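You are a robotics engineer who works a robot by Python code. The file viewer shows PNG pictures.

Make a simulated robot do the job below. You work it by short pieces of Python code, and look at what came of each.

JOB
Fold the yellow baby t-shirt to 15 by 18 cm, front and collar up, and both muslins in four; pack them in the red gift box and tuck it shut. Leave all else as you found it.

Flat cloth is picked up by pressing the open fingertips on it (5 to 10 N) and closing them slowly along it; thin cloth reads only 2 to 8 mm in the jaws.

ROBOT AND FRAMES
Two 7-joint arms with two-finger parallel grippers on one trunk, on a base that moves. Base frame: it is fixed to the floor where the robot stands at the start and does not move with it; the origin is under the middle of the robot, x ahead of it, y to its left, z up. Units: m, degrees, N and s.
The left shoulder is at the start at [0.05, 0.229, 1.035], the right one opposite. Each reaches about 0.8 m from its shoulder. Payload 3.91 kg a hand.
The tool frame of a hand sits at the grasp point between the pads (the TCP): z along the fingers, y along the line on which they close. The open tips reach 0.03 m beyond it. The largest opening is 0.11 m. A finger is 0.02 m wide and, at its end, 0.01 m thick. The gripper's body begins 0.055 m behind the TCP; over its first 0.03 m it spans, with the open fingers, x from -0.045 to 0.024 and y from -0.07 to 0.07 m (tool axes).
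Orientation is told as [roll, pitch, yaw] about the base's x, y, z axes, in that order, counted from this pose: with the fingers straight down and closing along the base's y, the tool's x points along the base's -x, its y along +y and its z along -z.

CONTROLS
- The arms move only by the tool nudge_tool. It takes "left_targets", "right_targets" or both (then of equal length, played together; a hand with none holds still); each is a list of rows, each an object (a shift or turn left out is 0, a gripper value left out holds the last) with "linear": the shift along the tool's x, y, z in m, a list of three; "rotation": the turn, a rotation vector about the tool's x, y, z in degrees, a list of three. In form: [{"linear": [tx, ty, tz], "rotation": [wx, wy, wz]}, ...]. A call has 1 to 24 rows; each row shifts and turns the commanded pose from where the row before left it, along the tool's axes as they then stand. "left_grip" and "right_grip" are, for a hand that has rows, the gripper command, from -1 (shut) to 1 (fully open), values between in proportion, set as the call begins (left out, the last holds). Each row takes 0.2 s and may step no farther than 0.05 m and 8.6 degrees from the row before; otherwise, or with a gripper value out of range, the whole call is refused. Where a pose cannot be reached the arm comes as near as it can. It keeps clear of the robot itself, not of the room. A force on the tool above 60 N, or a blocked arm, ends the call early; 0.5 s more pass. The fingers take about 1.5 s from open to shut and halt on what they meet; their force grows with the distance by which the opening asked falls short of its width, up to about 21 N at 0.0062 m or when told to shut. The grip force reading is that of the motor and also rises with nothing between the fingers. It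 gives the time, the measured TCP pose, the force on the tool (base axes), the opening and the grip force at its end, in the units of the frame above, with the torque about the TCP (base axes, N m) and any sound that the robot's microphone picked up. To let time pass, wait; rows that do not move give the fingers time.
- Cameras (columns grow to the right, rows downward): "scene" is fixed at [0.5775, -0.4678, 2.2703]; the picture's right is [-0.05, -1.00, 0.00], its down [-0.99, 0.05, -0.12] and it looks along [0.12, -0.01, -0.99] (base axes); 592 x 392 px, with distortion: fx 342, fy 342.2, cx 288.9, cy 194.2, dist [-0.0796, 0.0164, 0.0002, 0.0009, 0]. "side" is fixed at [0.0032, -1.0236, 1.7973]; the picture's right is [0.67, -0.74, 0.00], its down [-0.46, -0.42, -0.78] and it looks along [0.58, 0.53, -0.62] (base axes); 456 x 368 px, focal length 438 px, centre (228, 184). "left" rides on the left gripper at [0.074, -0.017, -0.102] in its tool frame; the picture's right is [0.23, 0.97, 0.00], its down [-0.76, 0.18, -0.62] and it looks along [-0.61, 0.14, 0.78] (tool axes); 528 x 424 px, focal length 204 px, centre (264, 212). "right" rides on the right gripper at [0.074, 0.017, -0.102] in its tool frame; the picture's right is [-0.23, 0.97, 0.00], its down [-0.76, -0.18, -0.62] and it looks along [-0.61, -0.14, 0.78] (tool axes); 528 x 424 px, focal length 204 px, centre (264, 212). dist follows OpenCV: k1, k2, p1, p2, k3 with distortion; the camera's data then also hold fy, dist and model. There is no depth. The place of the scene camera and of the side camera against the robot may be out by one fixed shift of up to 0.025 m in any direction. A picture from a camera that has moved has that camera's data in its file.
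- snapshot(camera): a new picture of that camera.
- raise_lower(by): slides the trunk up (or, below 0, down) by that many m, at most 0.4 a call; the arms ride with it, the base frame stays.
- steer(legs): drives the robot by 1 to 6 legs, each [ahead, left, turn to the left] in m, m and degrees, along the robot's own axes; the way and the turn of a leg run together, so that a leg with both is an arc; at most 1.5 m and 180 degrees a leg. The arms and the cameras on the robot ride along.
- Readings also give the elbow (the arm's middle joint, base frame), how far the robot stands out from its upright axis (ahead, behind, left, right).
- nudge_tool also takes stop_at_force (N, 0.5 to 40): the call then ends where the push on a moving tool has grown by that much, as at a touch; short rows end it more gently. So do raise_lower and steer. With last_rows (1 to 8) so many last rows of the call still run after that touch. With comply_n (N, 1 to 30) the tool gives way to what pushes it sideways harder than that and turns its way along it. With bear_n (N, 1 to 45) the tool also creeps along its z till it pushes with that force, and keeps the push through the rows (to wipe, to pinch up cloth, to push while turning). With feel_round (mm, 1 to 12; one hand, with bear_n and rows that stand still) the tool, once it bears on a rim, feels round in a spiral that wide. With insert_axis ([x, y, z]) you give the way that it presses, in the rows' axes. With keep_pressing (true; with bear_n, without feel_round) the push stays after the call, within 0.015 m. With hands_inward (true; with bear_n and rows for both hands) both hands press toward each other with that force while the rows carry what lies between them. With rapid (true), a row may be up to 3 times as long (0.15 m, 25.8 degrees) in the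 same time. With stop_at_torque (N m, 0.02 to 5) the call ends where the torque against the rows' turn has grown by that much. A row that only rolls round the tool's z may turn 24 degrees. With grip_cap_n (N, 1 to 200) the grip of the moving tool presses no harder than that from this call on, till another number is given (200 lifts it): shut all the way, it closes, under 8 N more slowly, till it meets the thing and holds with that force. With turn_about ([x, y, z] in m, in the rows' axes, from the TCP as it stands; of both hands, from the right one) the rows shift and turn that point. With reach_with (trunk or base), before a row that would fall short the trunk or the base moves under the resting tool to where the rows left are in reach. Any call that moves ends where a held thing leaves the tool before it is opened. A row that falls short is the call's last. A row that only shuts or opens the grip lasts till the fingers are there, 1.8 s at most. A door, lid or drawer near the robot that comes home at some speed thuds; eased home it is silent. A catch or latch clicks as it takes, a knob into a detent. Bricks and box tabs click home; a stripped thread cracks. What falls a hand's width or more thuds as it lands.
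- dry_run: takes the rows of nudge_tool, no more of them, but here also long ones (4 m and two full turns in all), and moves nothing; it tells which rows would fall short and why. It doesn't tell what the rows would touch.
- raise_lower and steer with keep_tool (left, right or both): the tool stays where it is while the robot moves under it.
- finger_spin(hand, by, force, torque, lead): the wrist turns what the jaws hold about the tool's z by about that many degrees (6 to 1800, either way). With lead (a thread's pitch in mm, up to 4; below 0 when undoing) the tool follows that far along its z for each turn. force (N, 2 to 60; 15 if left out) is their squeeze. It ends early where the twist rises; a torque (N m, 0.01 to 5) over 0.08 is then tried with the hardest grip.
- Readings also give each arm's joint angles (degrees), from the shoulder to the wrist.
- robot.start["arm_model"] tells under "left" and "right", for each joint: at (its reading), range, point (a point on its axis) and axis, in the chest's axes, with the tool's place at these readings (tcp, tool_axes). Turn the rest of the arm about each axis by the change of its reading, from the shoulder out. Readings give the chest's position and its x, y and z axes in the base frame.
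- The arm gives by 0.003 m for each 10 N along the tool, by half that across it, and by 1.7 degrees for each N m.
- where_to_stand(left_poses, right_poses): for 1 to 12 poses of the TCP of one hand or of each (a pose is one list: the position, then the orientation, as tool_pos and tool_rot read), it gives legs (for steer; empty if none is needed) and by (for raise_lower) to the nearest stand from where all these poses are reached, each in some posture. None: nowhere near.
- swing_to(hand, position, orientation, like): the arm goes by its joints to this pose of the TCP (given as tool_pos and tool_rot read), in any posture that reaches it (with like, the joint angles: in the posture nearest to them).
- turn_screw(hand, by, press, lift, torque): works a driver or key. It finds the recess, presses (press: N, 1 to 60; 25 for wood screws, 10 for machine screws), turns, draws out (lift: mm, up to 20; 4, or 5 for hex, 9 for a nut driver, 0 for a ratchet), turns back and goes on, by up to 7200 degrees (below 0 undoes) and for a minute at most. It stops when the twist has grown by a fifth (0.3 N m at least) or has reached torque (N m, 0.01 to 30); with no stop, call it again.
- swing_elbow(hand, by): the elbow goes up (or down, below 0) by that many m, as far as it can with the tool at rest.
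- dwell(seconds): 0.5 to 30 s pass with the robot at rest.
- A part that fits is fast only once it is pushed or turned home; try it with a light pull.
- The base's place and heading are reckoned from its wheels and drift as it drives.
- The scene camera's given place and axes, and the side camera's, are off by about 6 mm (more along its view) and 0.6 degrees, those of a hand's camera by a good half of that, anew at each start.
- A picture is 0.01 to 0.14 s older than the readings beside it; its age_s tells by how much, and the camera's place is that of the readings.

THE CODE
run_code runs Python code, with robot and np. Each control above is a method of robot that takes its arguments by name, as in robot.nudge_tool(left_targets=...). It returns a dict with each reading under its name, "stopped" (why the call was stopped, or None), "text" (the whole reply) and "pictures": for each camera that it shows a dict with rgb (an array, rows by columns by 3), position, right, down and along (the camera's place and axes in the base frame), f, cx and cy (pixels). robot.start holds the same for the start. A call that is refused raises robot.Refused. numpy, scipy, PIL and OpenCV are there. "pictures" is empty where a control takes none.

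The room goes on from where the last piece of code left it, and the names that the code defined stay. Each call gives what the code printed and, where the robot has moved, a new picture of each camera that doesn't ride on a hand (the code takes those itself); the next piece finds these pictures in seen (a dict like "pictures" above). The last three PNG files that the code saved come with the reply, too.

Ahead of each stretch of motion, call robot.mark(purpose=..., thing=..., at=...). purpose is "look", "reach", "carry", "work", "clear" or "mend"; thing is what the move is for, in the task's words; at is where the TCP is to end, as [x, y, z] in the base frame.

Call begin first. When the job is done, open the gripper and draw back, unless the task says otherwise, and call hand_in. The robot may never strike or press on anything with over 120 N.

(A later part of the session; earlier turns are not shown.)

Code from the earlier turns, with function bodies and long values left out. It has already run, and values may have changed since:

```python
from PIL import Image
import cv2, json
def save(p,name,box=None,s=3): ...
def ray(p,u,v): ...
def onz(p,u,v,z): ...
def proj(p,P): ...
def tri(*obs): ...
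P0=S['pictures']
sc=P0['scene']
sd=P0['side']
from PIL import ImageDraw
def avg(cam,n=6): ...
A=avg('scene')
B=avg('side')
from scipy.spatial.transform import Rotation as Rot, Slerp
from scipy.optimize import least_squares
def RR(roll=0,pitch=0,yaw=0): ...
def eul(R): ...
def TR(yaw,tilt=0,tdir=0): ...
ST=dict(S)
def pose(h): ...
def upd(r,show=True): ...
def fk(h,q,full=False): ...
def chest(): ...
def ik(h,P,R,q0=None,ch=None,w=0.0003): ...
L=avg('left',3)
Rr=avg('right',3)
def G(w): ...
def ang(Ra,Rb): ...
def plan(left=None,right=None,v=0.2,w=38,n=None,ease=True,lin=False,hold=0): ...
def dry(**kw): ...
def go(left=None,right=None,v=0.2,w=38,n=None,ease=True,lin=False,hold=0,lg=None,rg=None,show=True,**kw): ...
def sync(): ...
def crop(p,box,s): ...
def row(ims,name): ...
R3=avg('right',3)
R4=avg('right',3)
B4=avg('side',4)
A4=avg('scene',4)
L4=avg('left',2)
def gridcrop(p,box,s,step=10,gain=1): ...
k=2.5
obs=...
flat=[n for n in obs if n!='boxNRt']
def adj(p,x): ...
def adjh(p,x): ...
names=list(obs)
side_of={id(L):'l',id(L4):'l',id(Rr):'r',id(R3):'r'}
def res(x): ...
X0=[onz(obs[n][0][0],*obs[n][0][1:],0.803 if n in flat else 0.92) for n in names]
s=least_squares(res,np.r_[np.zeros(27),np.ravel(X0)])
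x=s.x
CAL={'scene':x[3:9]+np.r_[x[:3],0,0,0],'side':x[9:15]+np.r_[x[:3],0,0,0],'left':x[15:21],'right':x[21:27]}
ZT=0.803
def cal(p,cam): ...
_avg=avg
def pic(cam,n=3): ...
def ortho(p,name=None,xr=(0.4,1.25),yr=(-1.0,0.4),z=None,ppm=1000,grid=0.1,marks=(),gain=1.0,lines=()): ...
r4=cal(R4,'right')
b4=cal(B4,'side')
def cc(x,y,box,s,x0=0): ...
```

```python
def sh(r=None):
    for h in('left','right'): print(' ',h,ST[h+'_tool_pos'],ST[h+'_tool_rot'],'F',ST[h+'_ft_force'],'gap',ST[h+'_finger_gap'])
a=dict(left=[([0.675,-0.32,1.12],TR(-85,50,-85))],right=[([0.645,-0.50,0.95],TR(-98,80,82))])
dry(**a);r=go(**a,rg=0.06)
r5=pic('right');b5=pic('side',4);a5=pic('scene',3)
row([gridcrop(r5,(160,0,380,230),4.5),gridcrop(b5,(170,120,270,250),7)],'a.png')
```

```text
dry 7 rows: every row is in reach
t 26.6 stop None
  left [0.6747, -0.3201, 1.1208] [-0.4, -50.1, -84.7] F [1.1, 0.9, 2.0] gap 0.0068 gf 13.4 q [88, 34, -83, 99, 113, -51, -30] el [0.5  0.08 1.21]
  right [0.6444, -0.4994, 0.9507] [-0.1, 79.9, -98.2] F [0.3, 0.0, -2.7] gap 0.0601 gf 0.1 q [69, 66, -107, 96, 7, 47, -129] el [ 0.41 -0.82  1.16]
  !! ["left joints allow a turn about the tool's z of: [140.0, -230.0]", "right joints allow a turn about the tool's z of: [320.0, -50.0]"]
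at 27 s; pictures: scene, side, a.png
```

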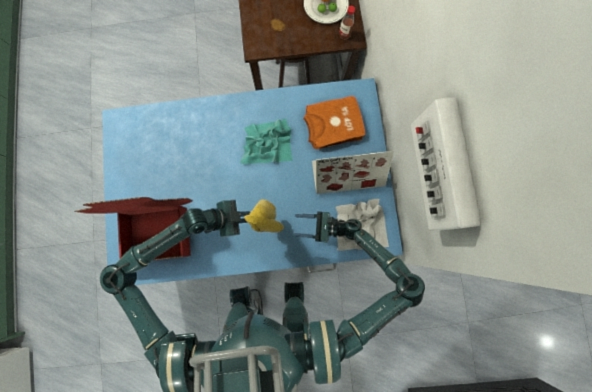

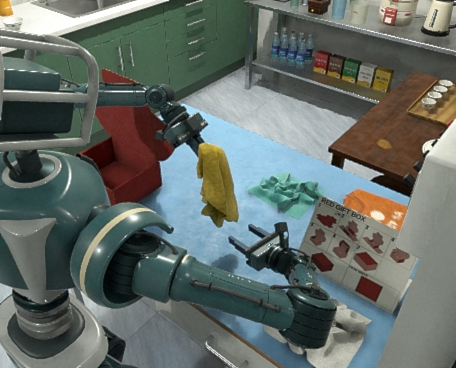

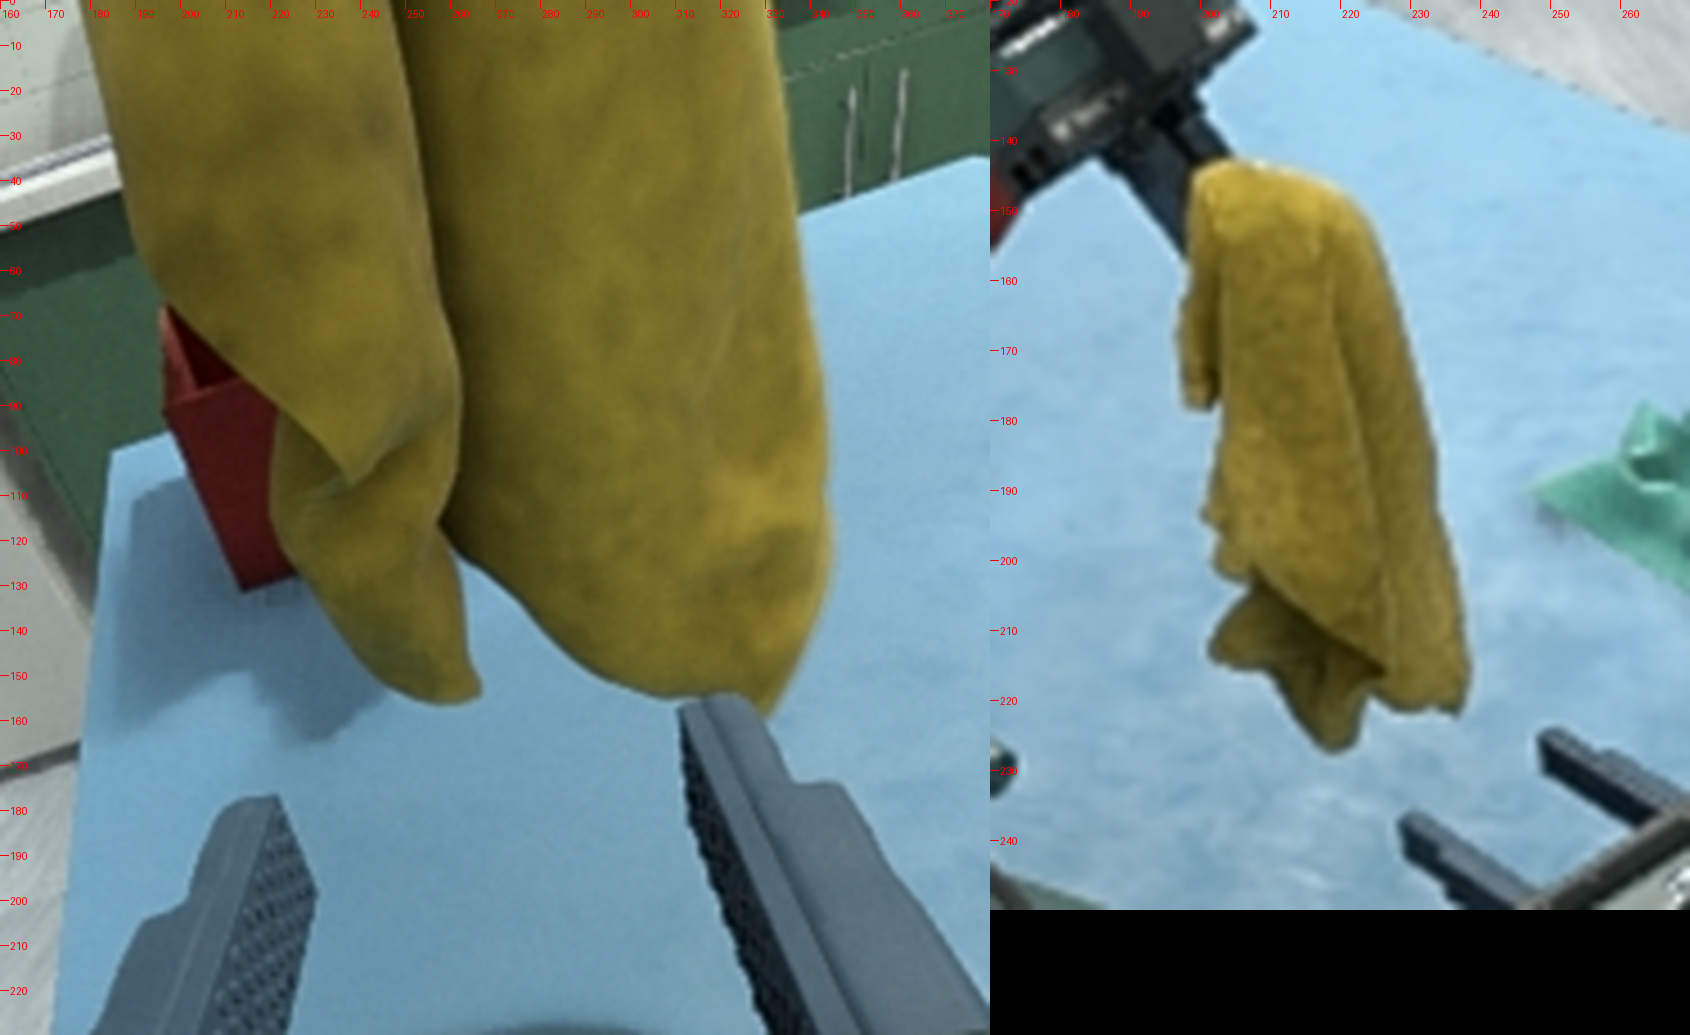

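```python
for n,(a,b) in {'low':((455,704),(1337,750)),'back':((768,715),(1460,714)),'tip':((350,484),(1385,672))}.items():
    print(n,tri((r5,*cc(*a,(160,0),4.5)),(b5,*cc(*b,(170,120),7,990))))
print(tri((r5,*cc(768,715,(160,0),4.5)),(r4,*cc(557,798,(190,0),5))))
l5=pic('left');save(l5,'a.png',None,2.5)
row([gridcrop(a5,(225,185,295,245),12)],'b.png')
```

```text
low (array([ 0.6494, -0.3994,  0.9185]), [0.0004, 0.0004])
back (array([ 0.7229, -0.4011,  0.8888]), [0.0009, 0.0009])
tip (array([ 0.6433, -0.4313,  0.9834]), [0.0016, 0.0016])
(array([ 0.7845, -0.2714,  0.7907]), [0.0086, 0.0086])
at 27 s; pictures: a.png, b.png
```

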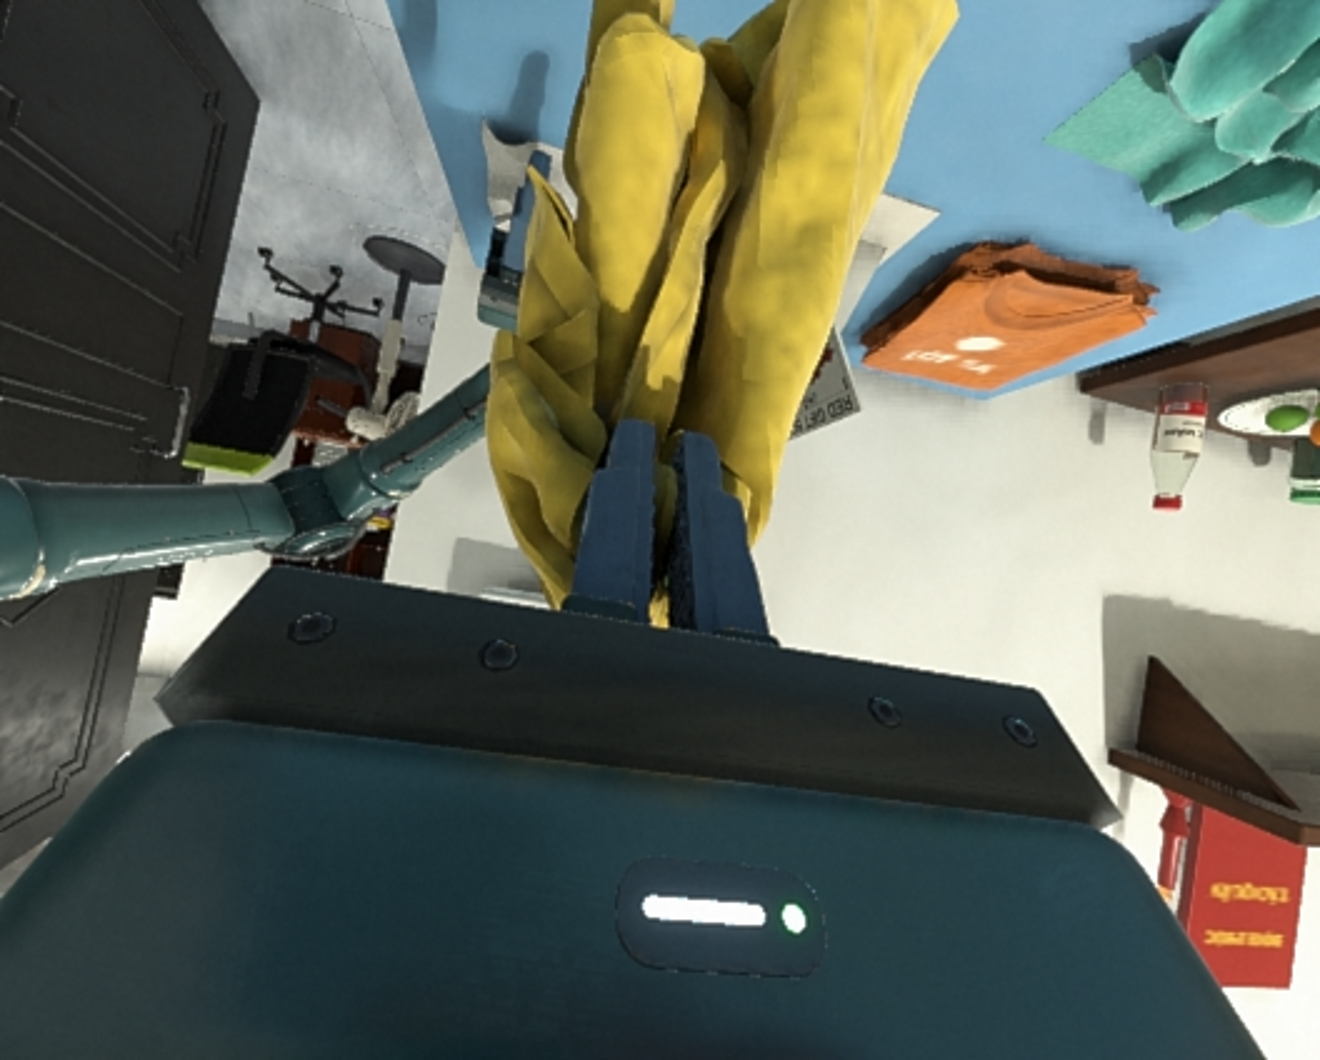

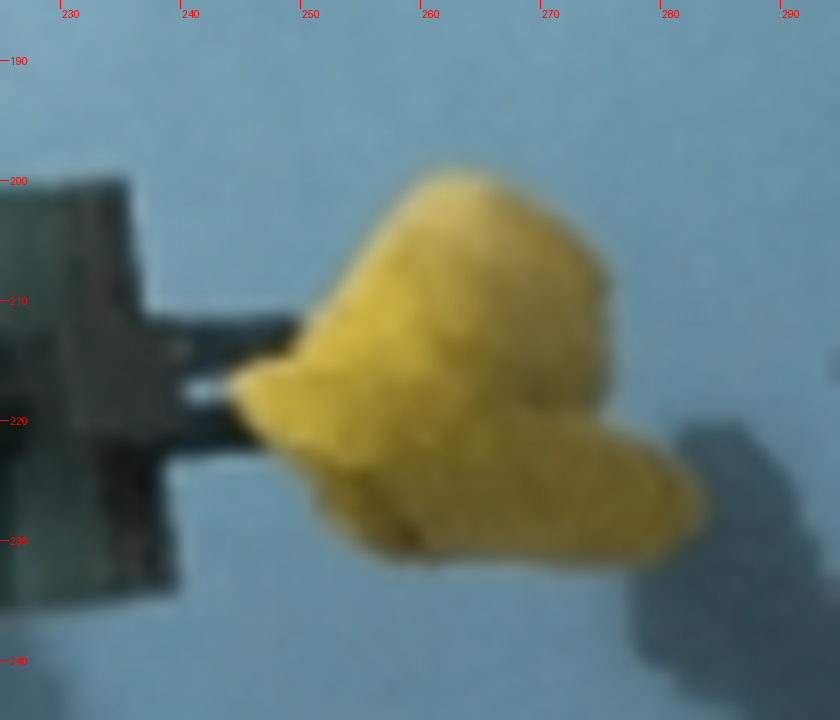

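```python
robot.mark(purpose='reach',thing='yellow baby t-shirt',at=[0.714,-0.405,0.907])
r=go(right=[([0.703,-0.47,0.915],TR(-97,80,83)),([0.714,-0.405,0.908],None)],rg=0.08,v=0.12)
r6=pic('right');b6=pic('side',4)
row([gridcrop(r6,(160,30,380,260),4.5),gridcrop(b6,(170,120,270,250),7)],'a.png')
```

```text
t 29.3 stop None
  left [0.6751, -0.32, 1.1199] [-0.4, -50.0, -84.6] F [1.3, 1.0, 2.0] gap 0.0068 gf 13.7 q [88, 34, -83, 99, 112, -51, -30] el [0.5  0.08 1.21]
  right [0.7142, -0.4047, 0.9074] [0.2, 80.2, -96.6] F [0.1, -0.2, -3.0] gap 0.0799 gf 0.1 q [67, 43, -106, 76, 12, 46, -130] el [ 0.5  -0.74  1.12]
  !! ["right joints allow a turn about the tool's z of: [320.0, -80.0]"]
at 30 s; pictures: scene, side, a.png
```

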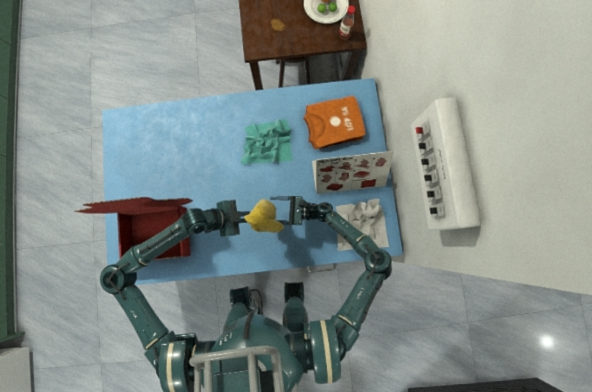

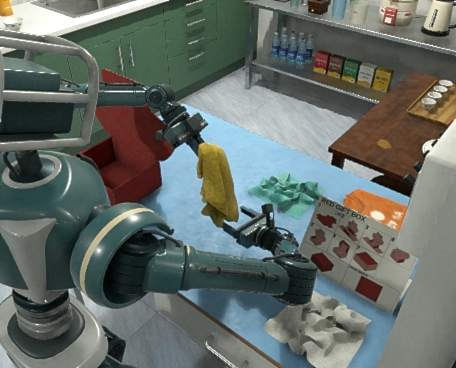

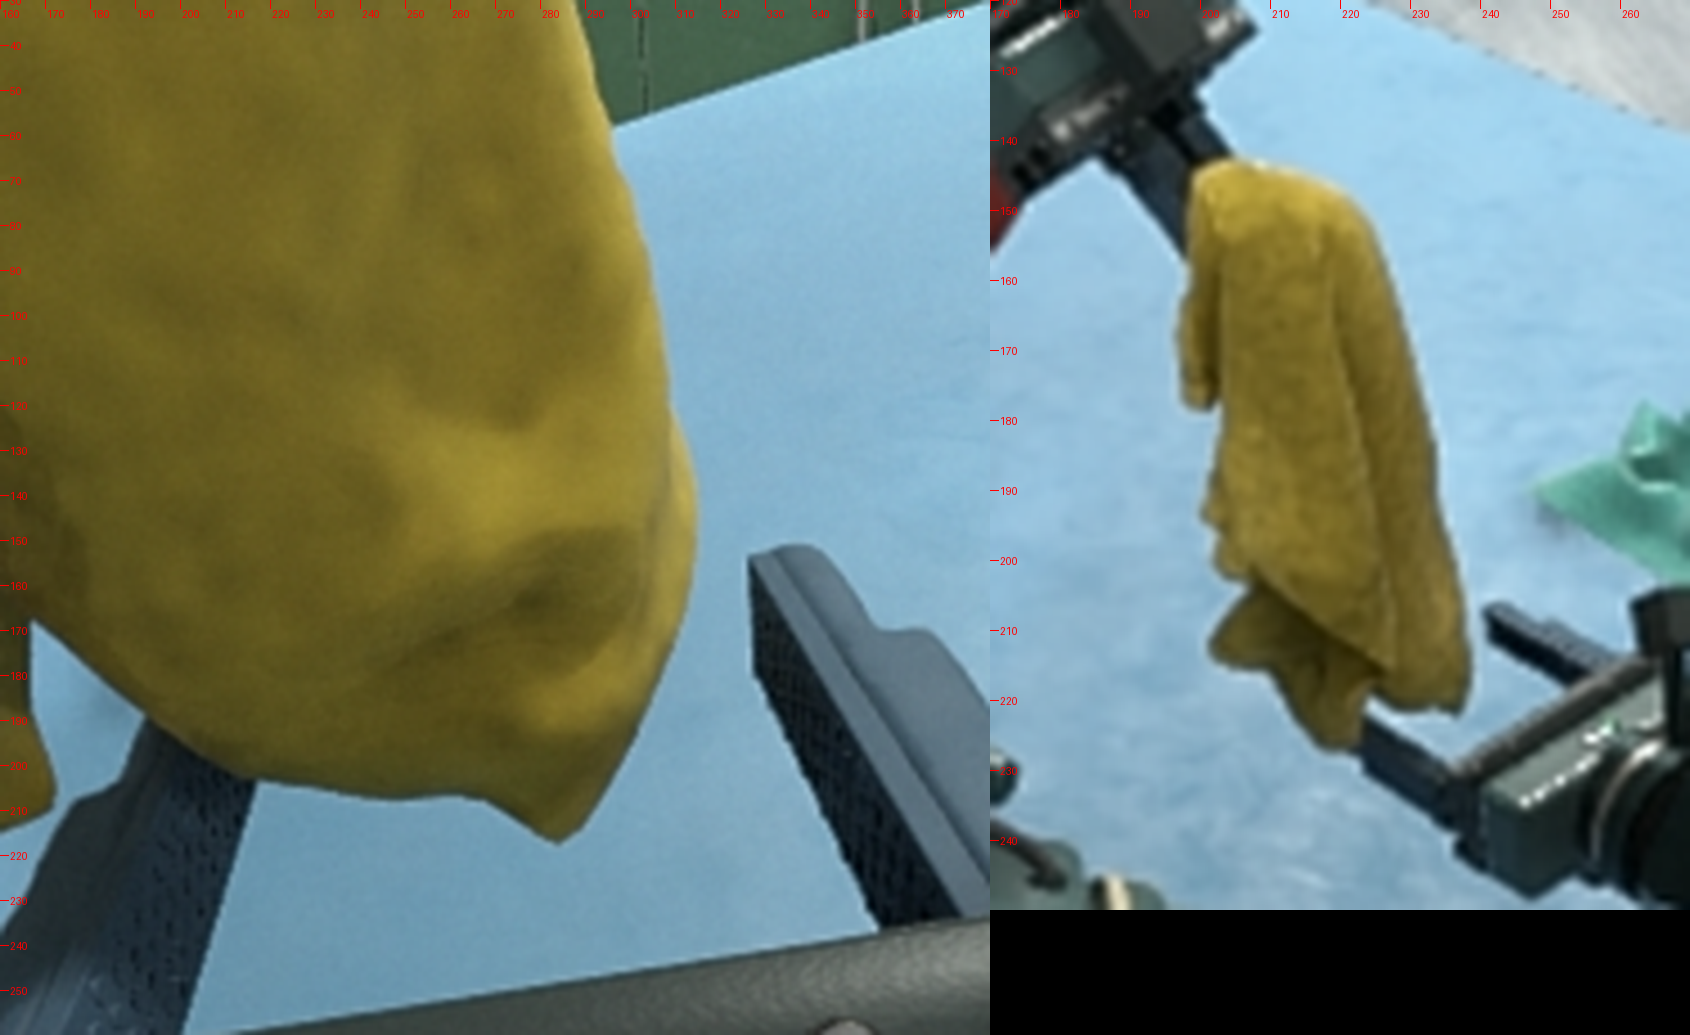

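```python
print(tri((r6,*cc(556,843,(160,30),4.5)),(r5,*cc(768,718,(160,0),4.5)),(b6,*cc(1460,714,(170,120),7,990))))
print(tri((r6,*cc(556,843,(160,30),4.5)),(b6,*cc(1460,714,(170,120),7,990))))
print(tri((r6,*cc(235,775,(160,30),4.5)),(b6,*cc(1400,712,(170,120),7,990))))
```

```text
(array([ 0.7211, -0.4037,  0.8903]), [0.0011, 0.0012, 0.0009])
(array([ 0.7207, -0.4033,  0.8897]), [0.0008, 0.0008])
(array([ 0.6831, -0.4031,  0.9182]), [0.0001, 0.0001])
at 30 s; pictures: none, as the robot has not moved
```

```python
r=go(right=[[0.716,-0.403,0.912]],n=1,hold=5,rg=0.0)
r7=pic('right');save(r7,'a.png',(130,30,400,290),3.5)
```

```text
t 31.2 stop None
  left [0.6752, -0.3198, 1.1201] [-0.4, -50.0, -84.6] F [1.3, 0.9, 2.0] gap 0.0068 gf 12.9 q [88, 34, -83, 99, 113, -51, -30] el [0.5  0.08 1.21]
  right [0.7162, -0.4028, 0.9122] [0.0, 80.2, -96.9] F [0.1, -0.2, -2.9] gap 0.0036 gf 10.6 q [67, 43, -106, 76, 12, 45, -129] el [ 0.5  -0.74  1.12]
  !! ["right joints allow a turn about the tool's z of: [320.0, -80.0]"]
at 32 s; pictures: scene, side, a.png
```

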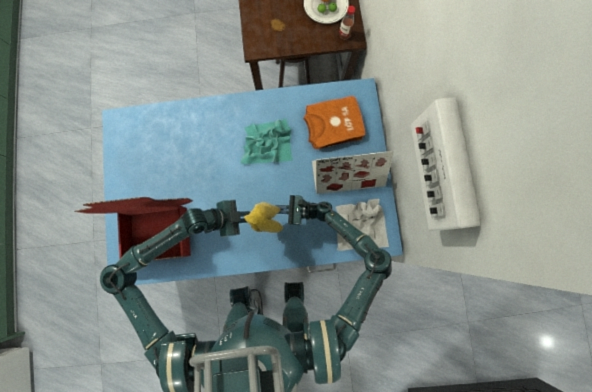

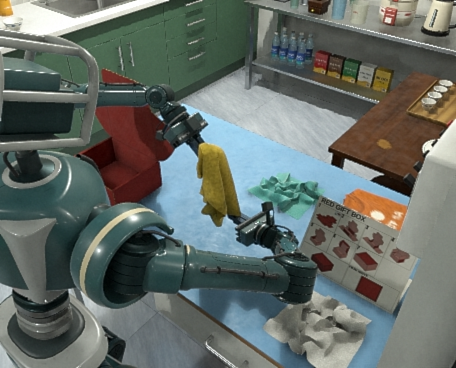

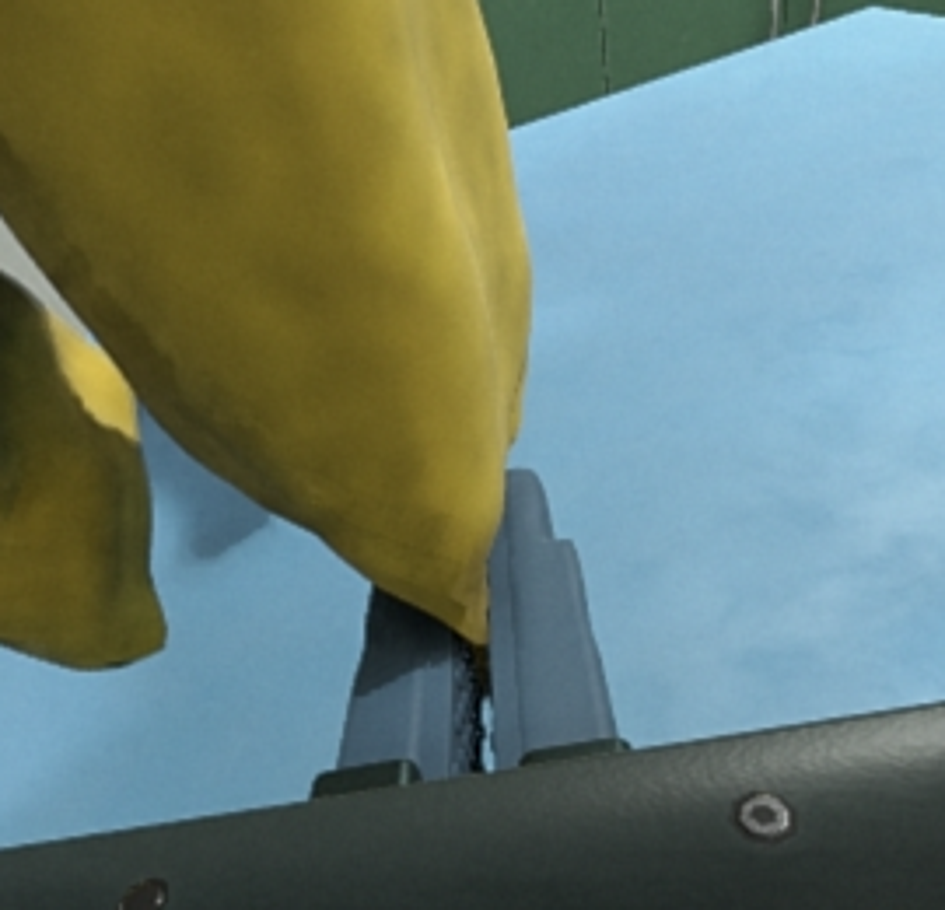

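```python
robot.mark(purpose='work',thing='yellow baby t-shirt',at=[0.66,-0.50,1.12])
a=dict(left=[([0.67,-0.29,1.13],TR(-82,50,-82)),([0.66,-0.24,1.13],TR(-80,50,-80))],right=[([0.69,-0.47,1.0],TR(-98,70,82)),([0.66,-0.50,1.12],TR(-100,55,80))])
dry(**a);r=go(**a,v=0.15)
def look3(sb=(140,100,300,260),ab=(200,160,330,270)):
    global a_,b_,l_,r_
    a_=pic('scene',4);b_=pic('side',4);l_=pic('left',2);r_=pic('right',2)
    row([gridcrop(b_,sb,900/(sb[3]-sb[1])),gridcrop(a_,ab,900/(ab[2]-ab[0]))],'a.png')
    row([gridcrop(l_,(0,0,528,300),1.8,50),gridcrop(r_,(0,0,528,300),1.8,50)],'b.png')
look3()
```

```text
dry 8 rows: every row is in reach
t 34.1 stop None
  left [0.6604, -0.2395, 1.1291] [0.2, -49.9, -80.3] F [1.1, 0.5, 2.1] gap 0.0068 gf 13.9 q [90, 49, -82, 108, 115, -52, -31] el [0.45 0.14 1.21]
  right [0.6598, -0.5005, 1.1196] [0.3, 54.8, -99.8] F [0.1, 0.0, -2.0] gap 0.0036 gf 21.2 q [121, 70, -124, 111, -35, 46, -62] el [ 0.39 -0.83  1.26]
  !! ["left joints allow a turn about the tool's z of: [140.0, -230.0]", "right joints allow a turn about the tool's z of: [240.0, -120.0]"]
at 35 s; pictures: scene, side, a.png, b.png
```

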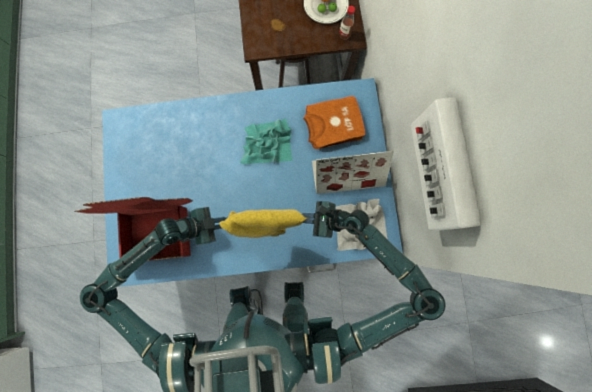

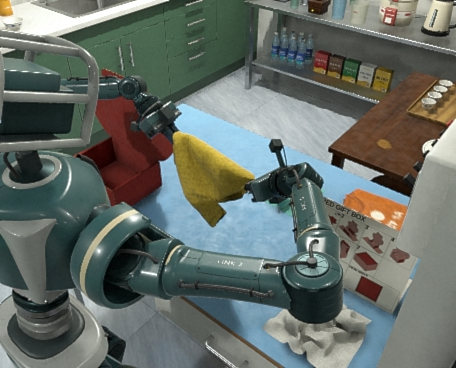

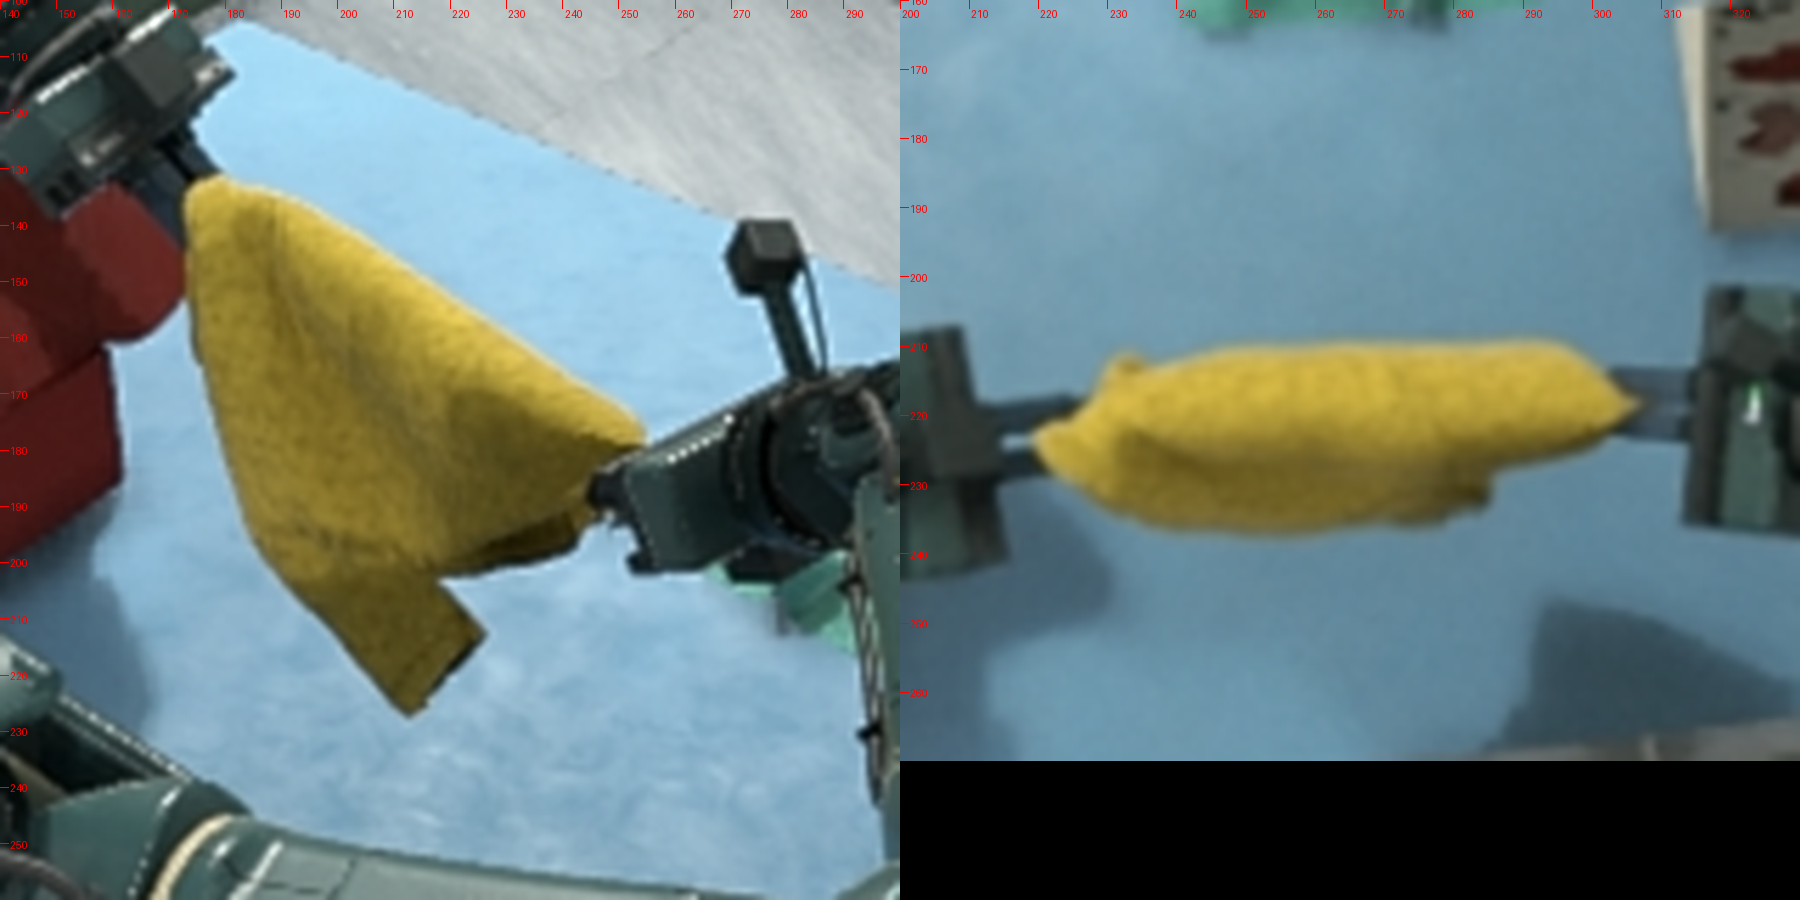

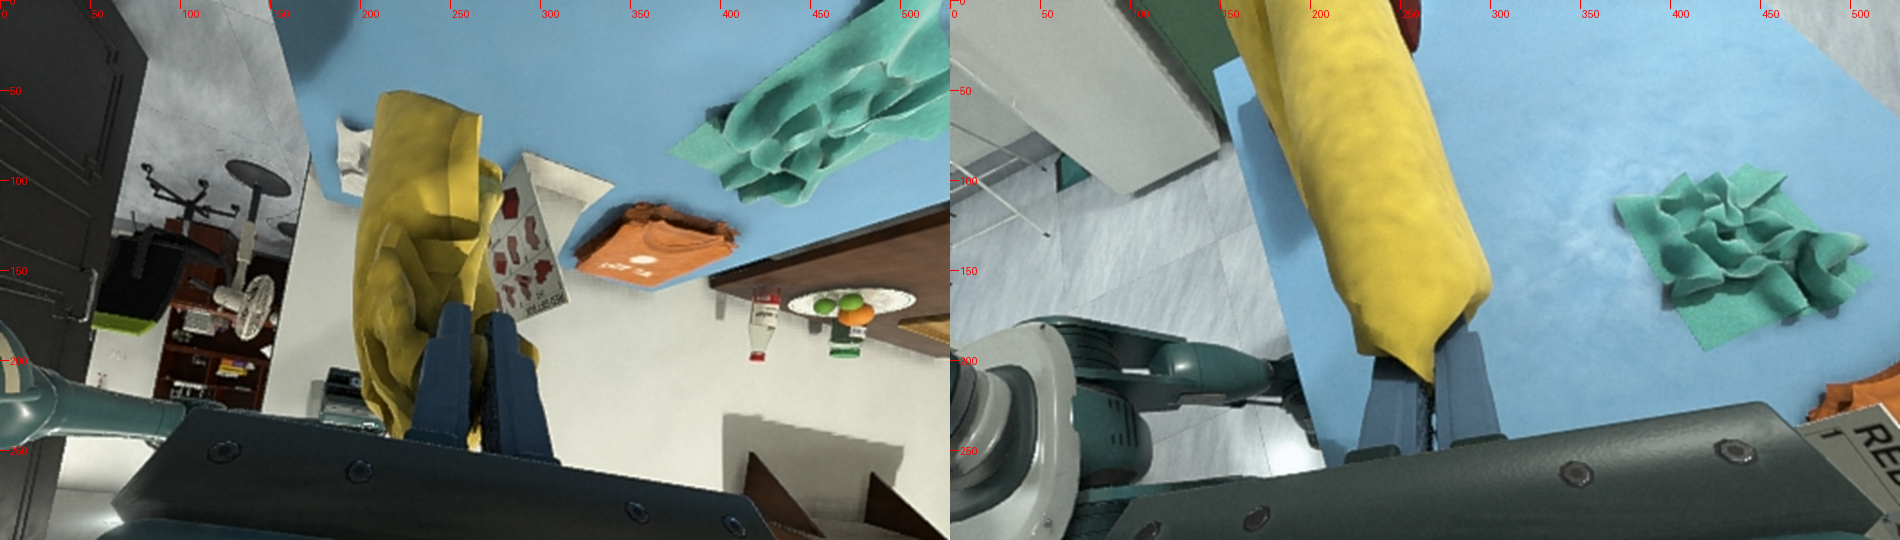

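```python
def onx(p,u,v,x):
    o,d=ray(p,u,v); return o+d*(x-o[0])/d[0]
sb=(140,100);s_=900/160
print('cuff outer',tri((b_,*cc(410,716,sb,s_)),(l_,212,51)))
print('cuff inner',tri((b_,*cc(486,634,sb,s_)),(a_,*cc(1488,500,(200,160),900/130,900))))
for n,p in {'cuff outer':(410,716),'cuff inner':(486,634),'armpit':(440,580),'shoulder':(255,545),'cornerA':(578,540),'grip':(620,470),'top':(190,185)}.items():
    print(n,onx(b_,*cc(*p,sb,s_),0.63).round(3),onx(b_,*cc(*p,sb,s_),0.68).round(3))
row([gridcrop(l_,(180,30,320,260),4.5)],'a.png')
```

```text
cuff outer (array([ 0.6123, -0.4001,  0.9394]), [0.0084, 0.0084])
cuff inner (array([ 0.6261, -0.4394,  1.014 ]), [0.0061, 0.0061])
cuff outer [ 0.63  -0.392  0.928] [ 0.68  -0.342  0.859]
cuff inner [ 0.63  -0.444  1.014] [ 0.68  -0.398  0.952]
armpit [ 0.63  -0.416  1.031] [ 0.68  -0.367  0.97 ]
shoulder [ 0.63  -0.287  0.979] [ 0.68  -0.228  0.914]
cornerA [ 0.63  -0.498  1.102] [ 0.68  -0.457  1.046]
grip [ 0.63  -0.52   1.151] [ 0.68 -0.48  1.1 ]
top [ 0.63  -0.264  1.182] [ 0.68  -0.203  1.133]
at 35 s; pictures: a.png
```

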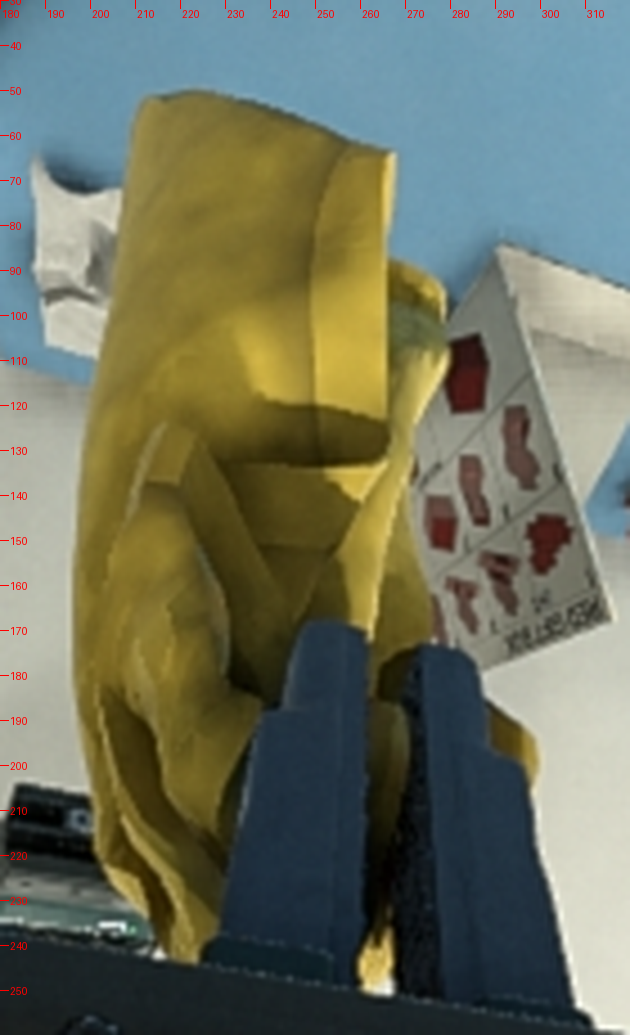

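```python
sc_,sd_=cal(A,'scene'),cal(B,'side');Lc=cal(L,'left');R3c=cal(R3,'right');L0=cal(P0['left'],'left')
row([gridcrop(sd_,(60,60,190,220),7,gain=1.3),gridcrop(sc_,(70,185,200,270),7,gain=1.5)],'a.png')
row([gridcrop(Lc,(300,40,528,350),3.5,gain=1.5),gridcrop(R3c,(140,0,260,160),6,gain=1.5)],'b.png')
```

```text
at 35 s; pictures: a.png, b.png
```

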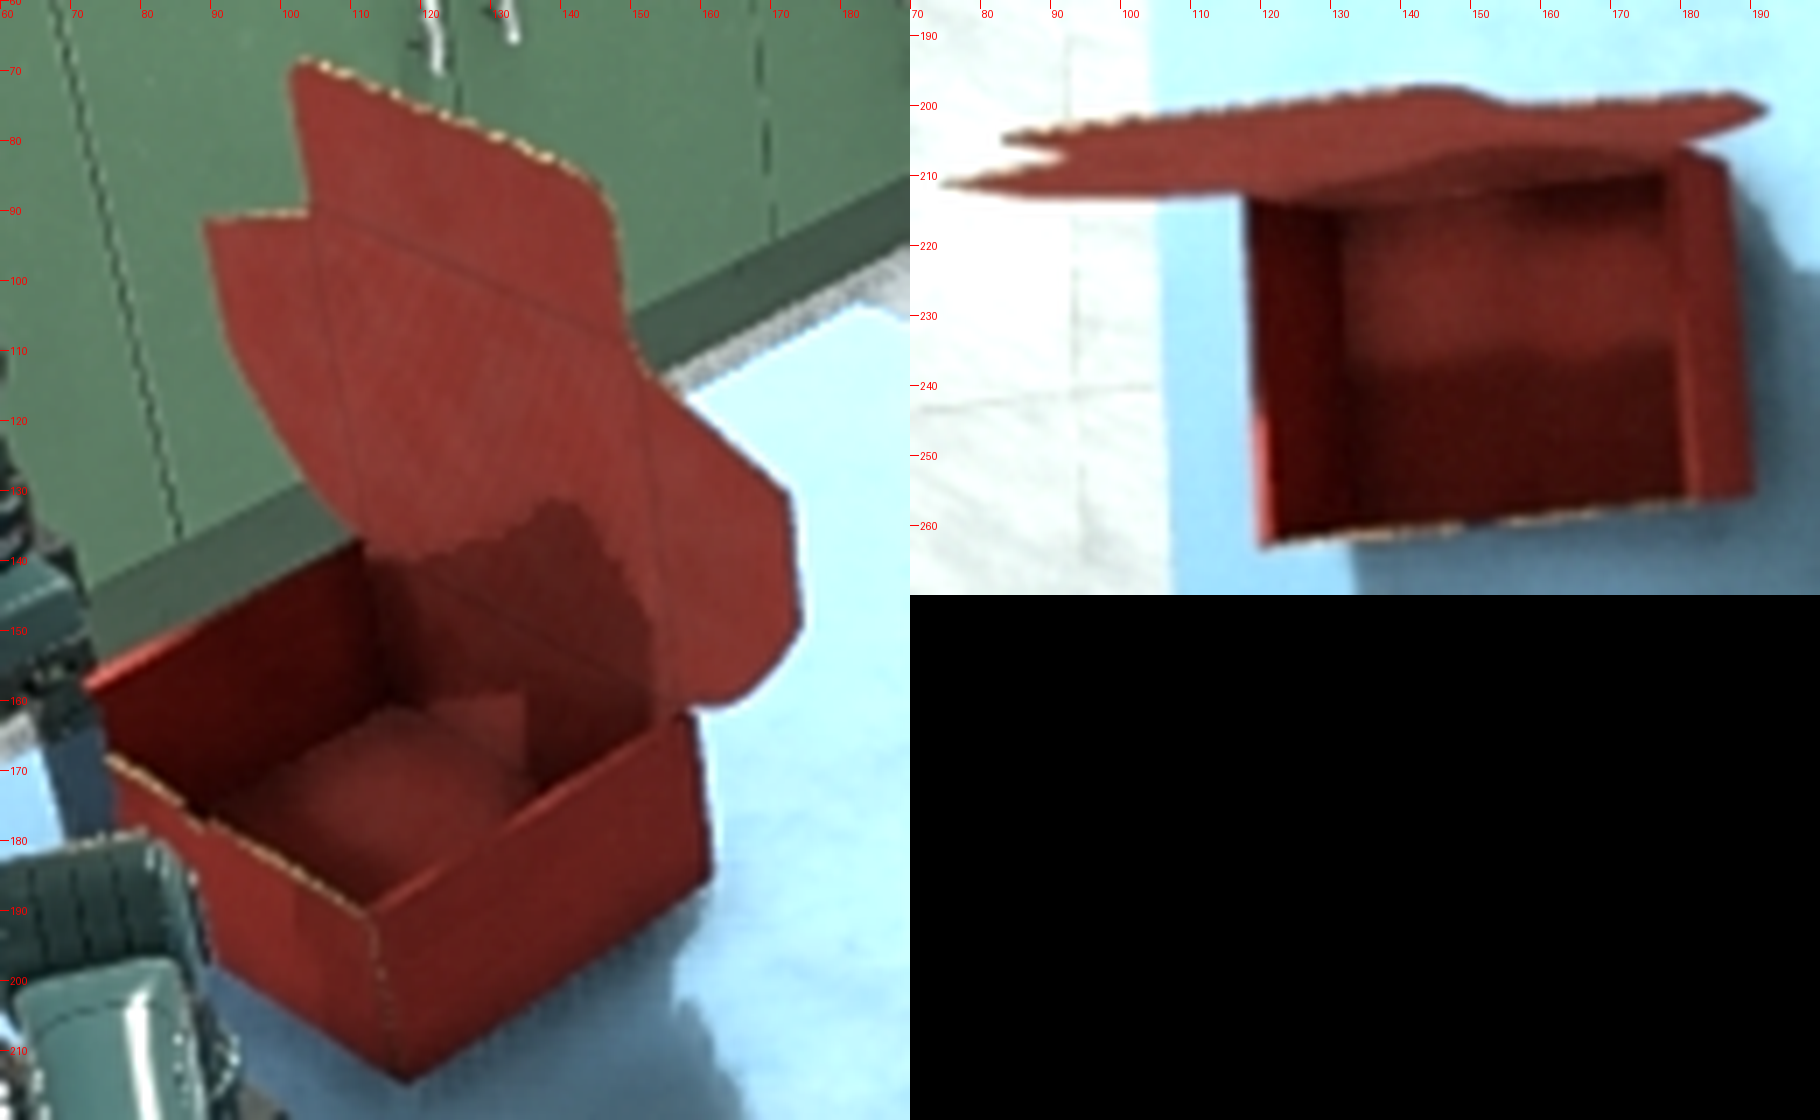

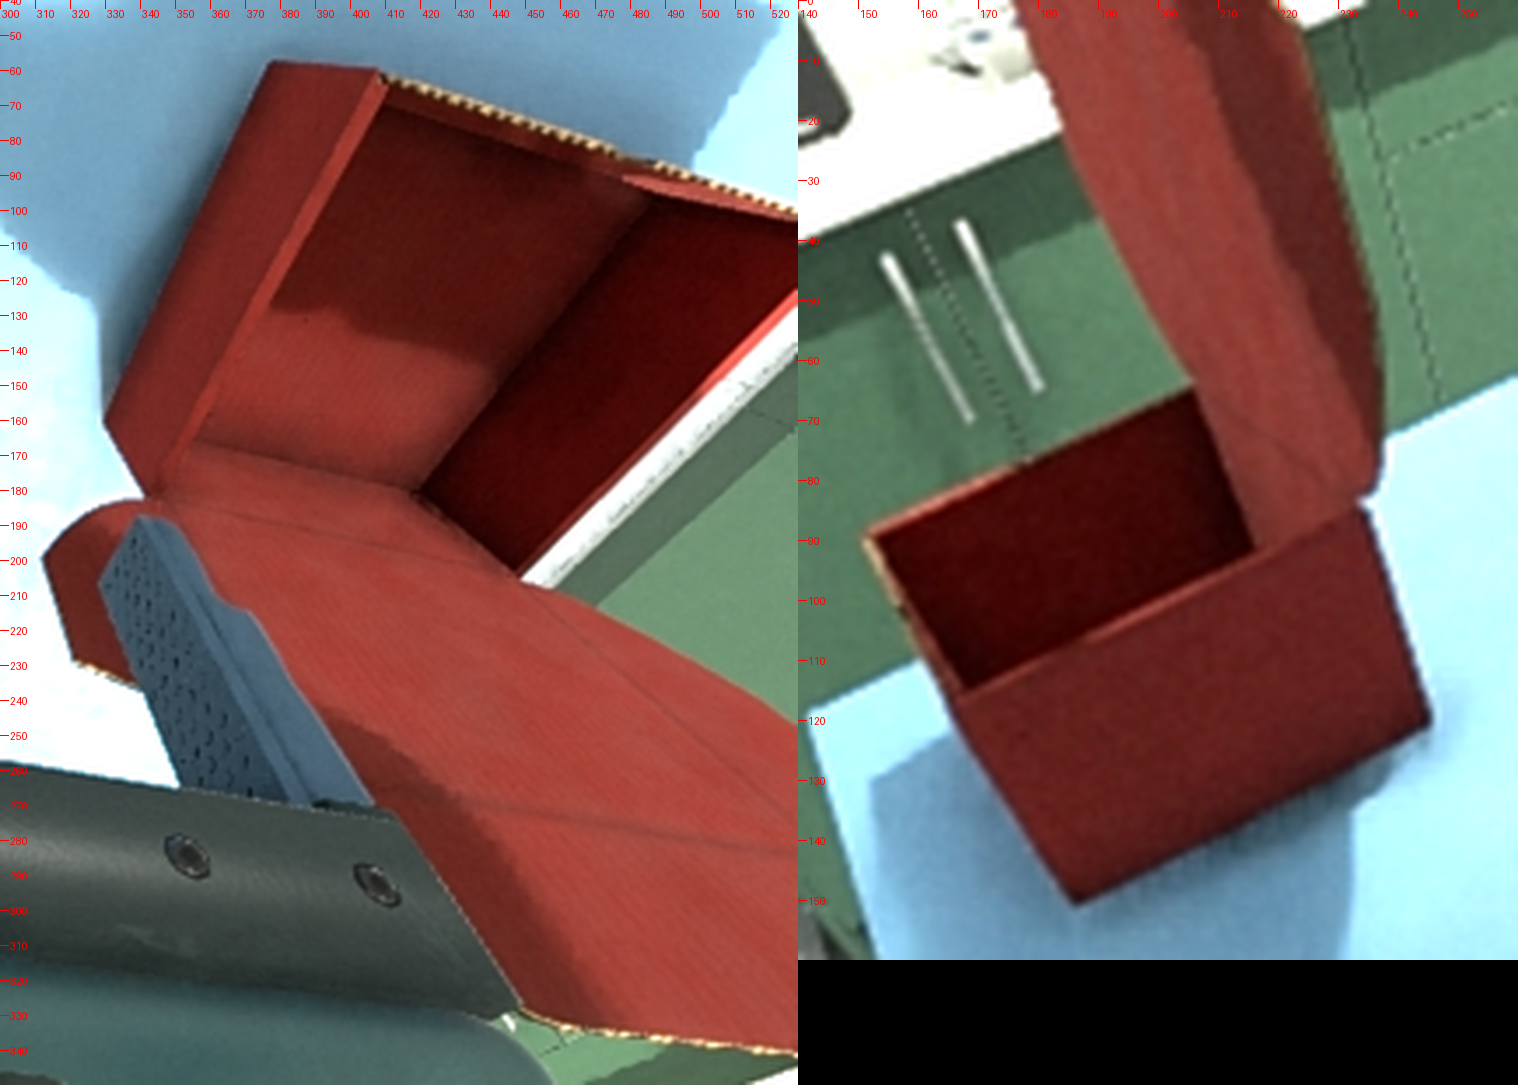

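```python
sdp=lambda x,y:(sd_,*cc(x,y,(60,60),7)); scp=lambda x,y:(sc_,*cc(x,y,(70,185),7,910)); lp=lambda x,y:(Lc,*cc(x,y,(300,40),3.5)); rp=lambda x,y:(R3c,*cc(x,y,(140,0),6,798))
for n,o in {'NRt':[sdp(372,918),scp(1700,505),lp(376,69),rp(963,700)],'NLt':[sdp(84,685),scp(1260,550),rp(864,535)],'FLt':[sdp(362,538),lp(520,578),rp(1194,385)],'FRt':[sdp(694,712),lp(146,496),rp(1368,508)],
 'flapR a':[sdp(803,628),scp(1770,110),lp(42,558)],'flapR b':[sdp(790,492),scp(1738,93),lp(73,660)],'flapL tip':[sdp(203,220),scp(940,185)],'tuck L':[sdp(292,62),scp(1003,137)],'notchL':[sdp(310,213),scp(1068,157)],'inFL':[lp(415,492),sdp(385,705)]}.items(): print(n,tri(*o))
nb=np.array([np.cos(np.radians(3)),np.sin(np.radians(3)),0])
def onpl(o,p0,n): 
    c,d=ray(*o);return c+d*((np.array(p0)-c)@n)/(d@n)
for n,q in {'tuckcrease R':(622,335),'flapR root top':(640,372),'flapR root bot':(680,705),'tuck top R':(590,178),'tuck top L':(300,60),'flapL root bot':(358,530),'flapL lower':(228,350),'flapL tip':(203,220),'notchL':(310,213),'fRa':(803,628),'fRb':(790,492)}.items(): print(n,onpl(sdp(*q),[0.754,-0.02,0.91],nb).round(3))
```

```text
NRt (array([ 0.5548, -0.0294,  0.9066]), [0.0009, 0.0048, 0.0011, 0.005])
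NLt (array([0.5461, 0.2118, 0.917 ]), [0.0157, 0.0115, 0.0095])
FLt (array([0.7404, 0.2296, 0.9071]), [0.0015, 0.0022, 0.0023])
FRt (array([ 0.754 , -0.0206,  0.9068]), [0.001, 0.0011, 0.0011])
flapR a (array([ 0.7607, -0.0989,  0.99  ]), [0.0017, 0.0019, 0.0011])
flapR b (array([ 0.7591, -0.1022,  1.064 ]), [0.0008, 0.0004, 0.0011])
flapL tip (array([0.7368, 0.3161, 1.0656]), [0.0007, 0.0007])
tuck L (array([0.7436, 0.212 , 1.1791]), [0.0002, 0.0002])
notchL (array([0.7444, 0.2278, 1.0961]), [0.0021, 0.0021])
inFL (array([0.7452, 0.2433, 0.7886]), [0.0044, 0.0044])
tuckcrease R [ 0.753 -0.004  1.109]
flapR root top [ 0.754 -0.013  1.093]
flapR root bot [ 0.753 -0.01   0.907]
tuck top R [0.753 0.003 1.184]
tuck top L [0.742 0.202 1.183]
flapL root bot [0.741 0.233 0.912]
flapL lower [0.736 0.318 0.99 ]
flapL tip [0.736 0.314 1.066]
notchL [0.741 0.219 1.1  ]
fRa [ 0.758 -0.104  0.993]
fRb [ 0.758 -0.104  1.065]
at 35 s; pictures: none, as the robot has not moved
```

```python
a=dict(left=[([0.69,-0.23,1.0],TR(-80,35,-80)),([0.63,-0.225,0.915],TR(-80,30,-80)),([0.55,-0.22,0.855],TR(-80,25,-80))],
       right=[([0.69,-0.495,0.99],TR(-100,48,80)),([0.63,-0.495,0.905],TR(-100,42,80)),([0.55,-0.495,0.85],TR(-100,38,80))])
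dry(**a);r=go(**a,v=0.14)
def top(xr=(0.44,0.92),yr=(-0.68,-0.08),cams=('scene',),z=None,ppm=1500,marks=(),lines=(),name='a.png',grid=0.05):
    global PIC
    PIC={c:pic(c,4 if c in('scene','side') else 2) for c in cams}
    row([ortho(PIC[c],None,xr,yr,z,ppm,grid,marks,lines=lines) for c in cams],name)
top(cams=('scene','side'),z=0.812)
l_=pic('left',2);r_=pic('right',2);row([gridcrop(l_,(0,0,528,300),1.8,50),gridcrop(r_,(0,0,528,300),1.8,50)],'b.png')
```

```text
dry 10 rows: every row is in reach
t 38.5 stop None
  left [0.5491, -0.2212, 0.8556] [-0.2, -25.2, -79.6] F [0.7, 0.5, 1.1] gap 0.0068 gf 13.2 q [74, 45, -110, 118, 65, -44, -4] el [0.46 0.13 1.14]
  right [0.5494, -0.4943, 0.8504] [-0.2, 38.3, -99.9] F [0.4, -0.2, -1.5] gap 0.0036 gf 20.2 q [78, 68, -122, 119, -91, 21, -39] el [ 0.41 -0.82  1.18]
  !! ["left joints allow a turn about the tool's z of: [200.0, -190.0]", "right joints allow a turn about the tool's z of: [210.0, -130.0]"]
at 39 s; pictures: scene, side, a.png, b.png
```

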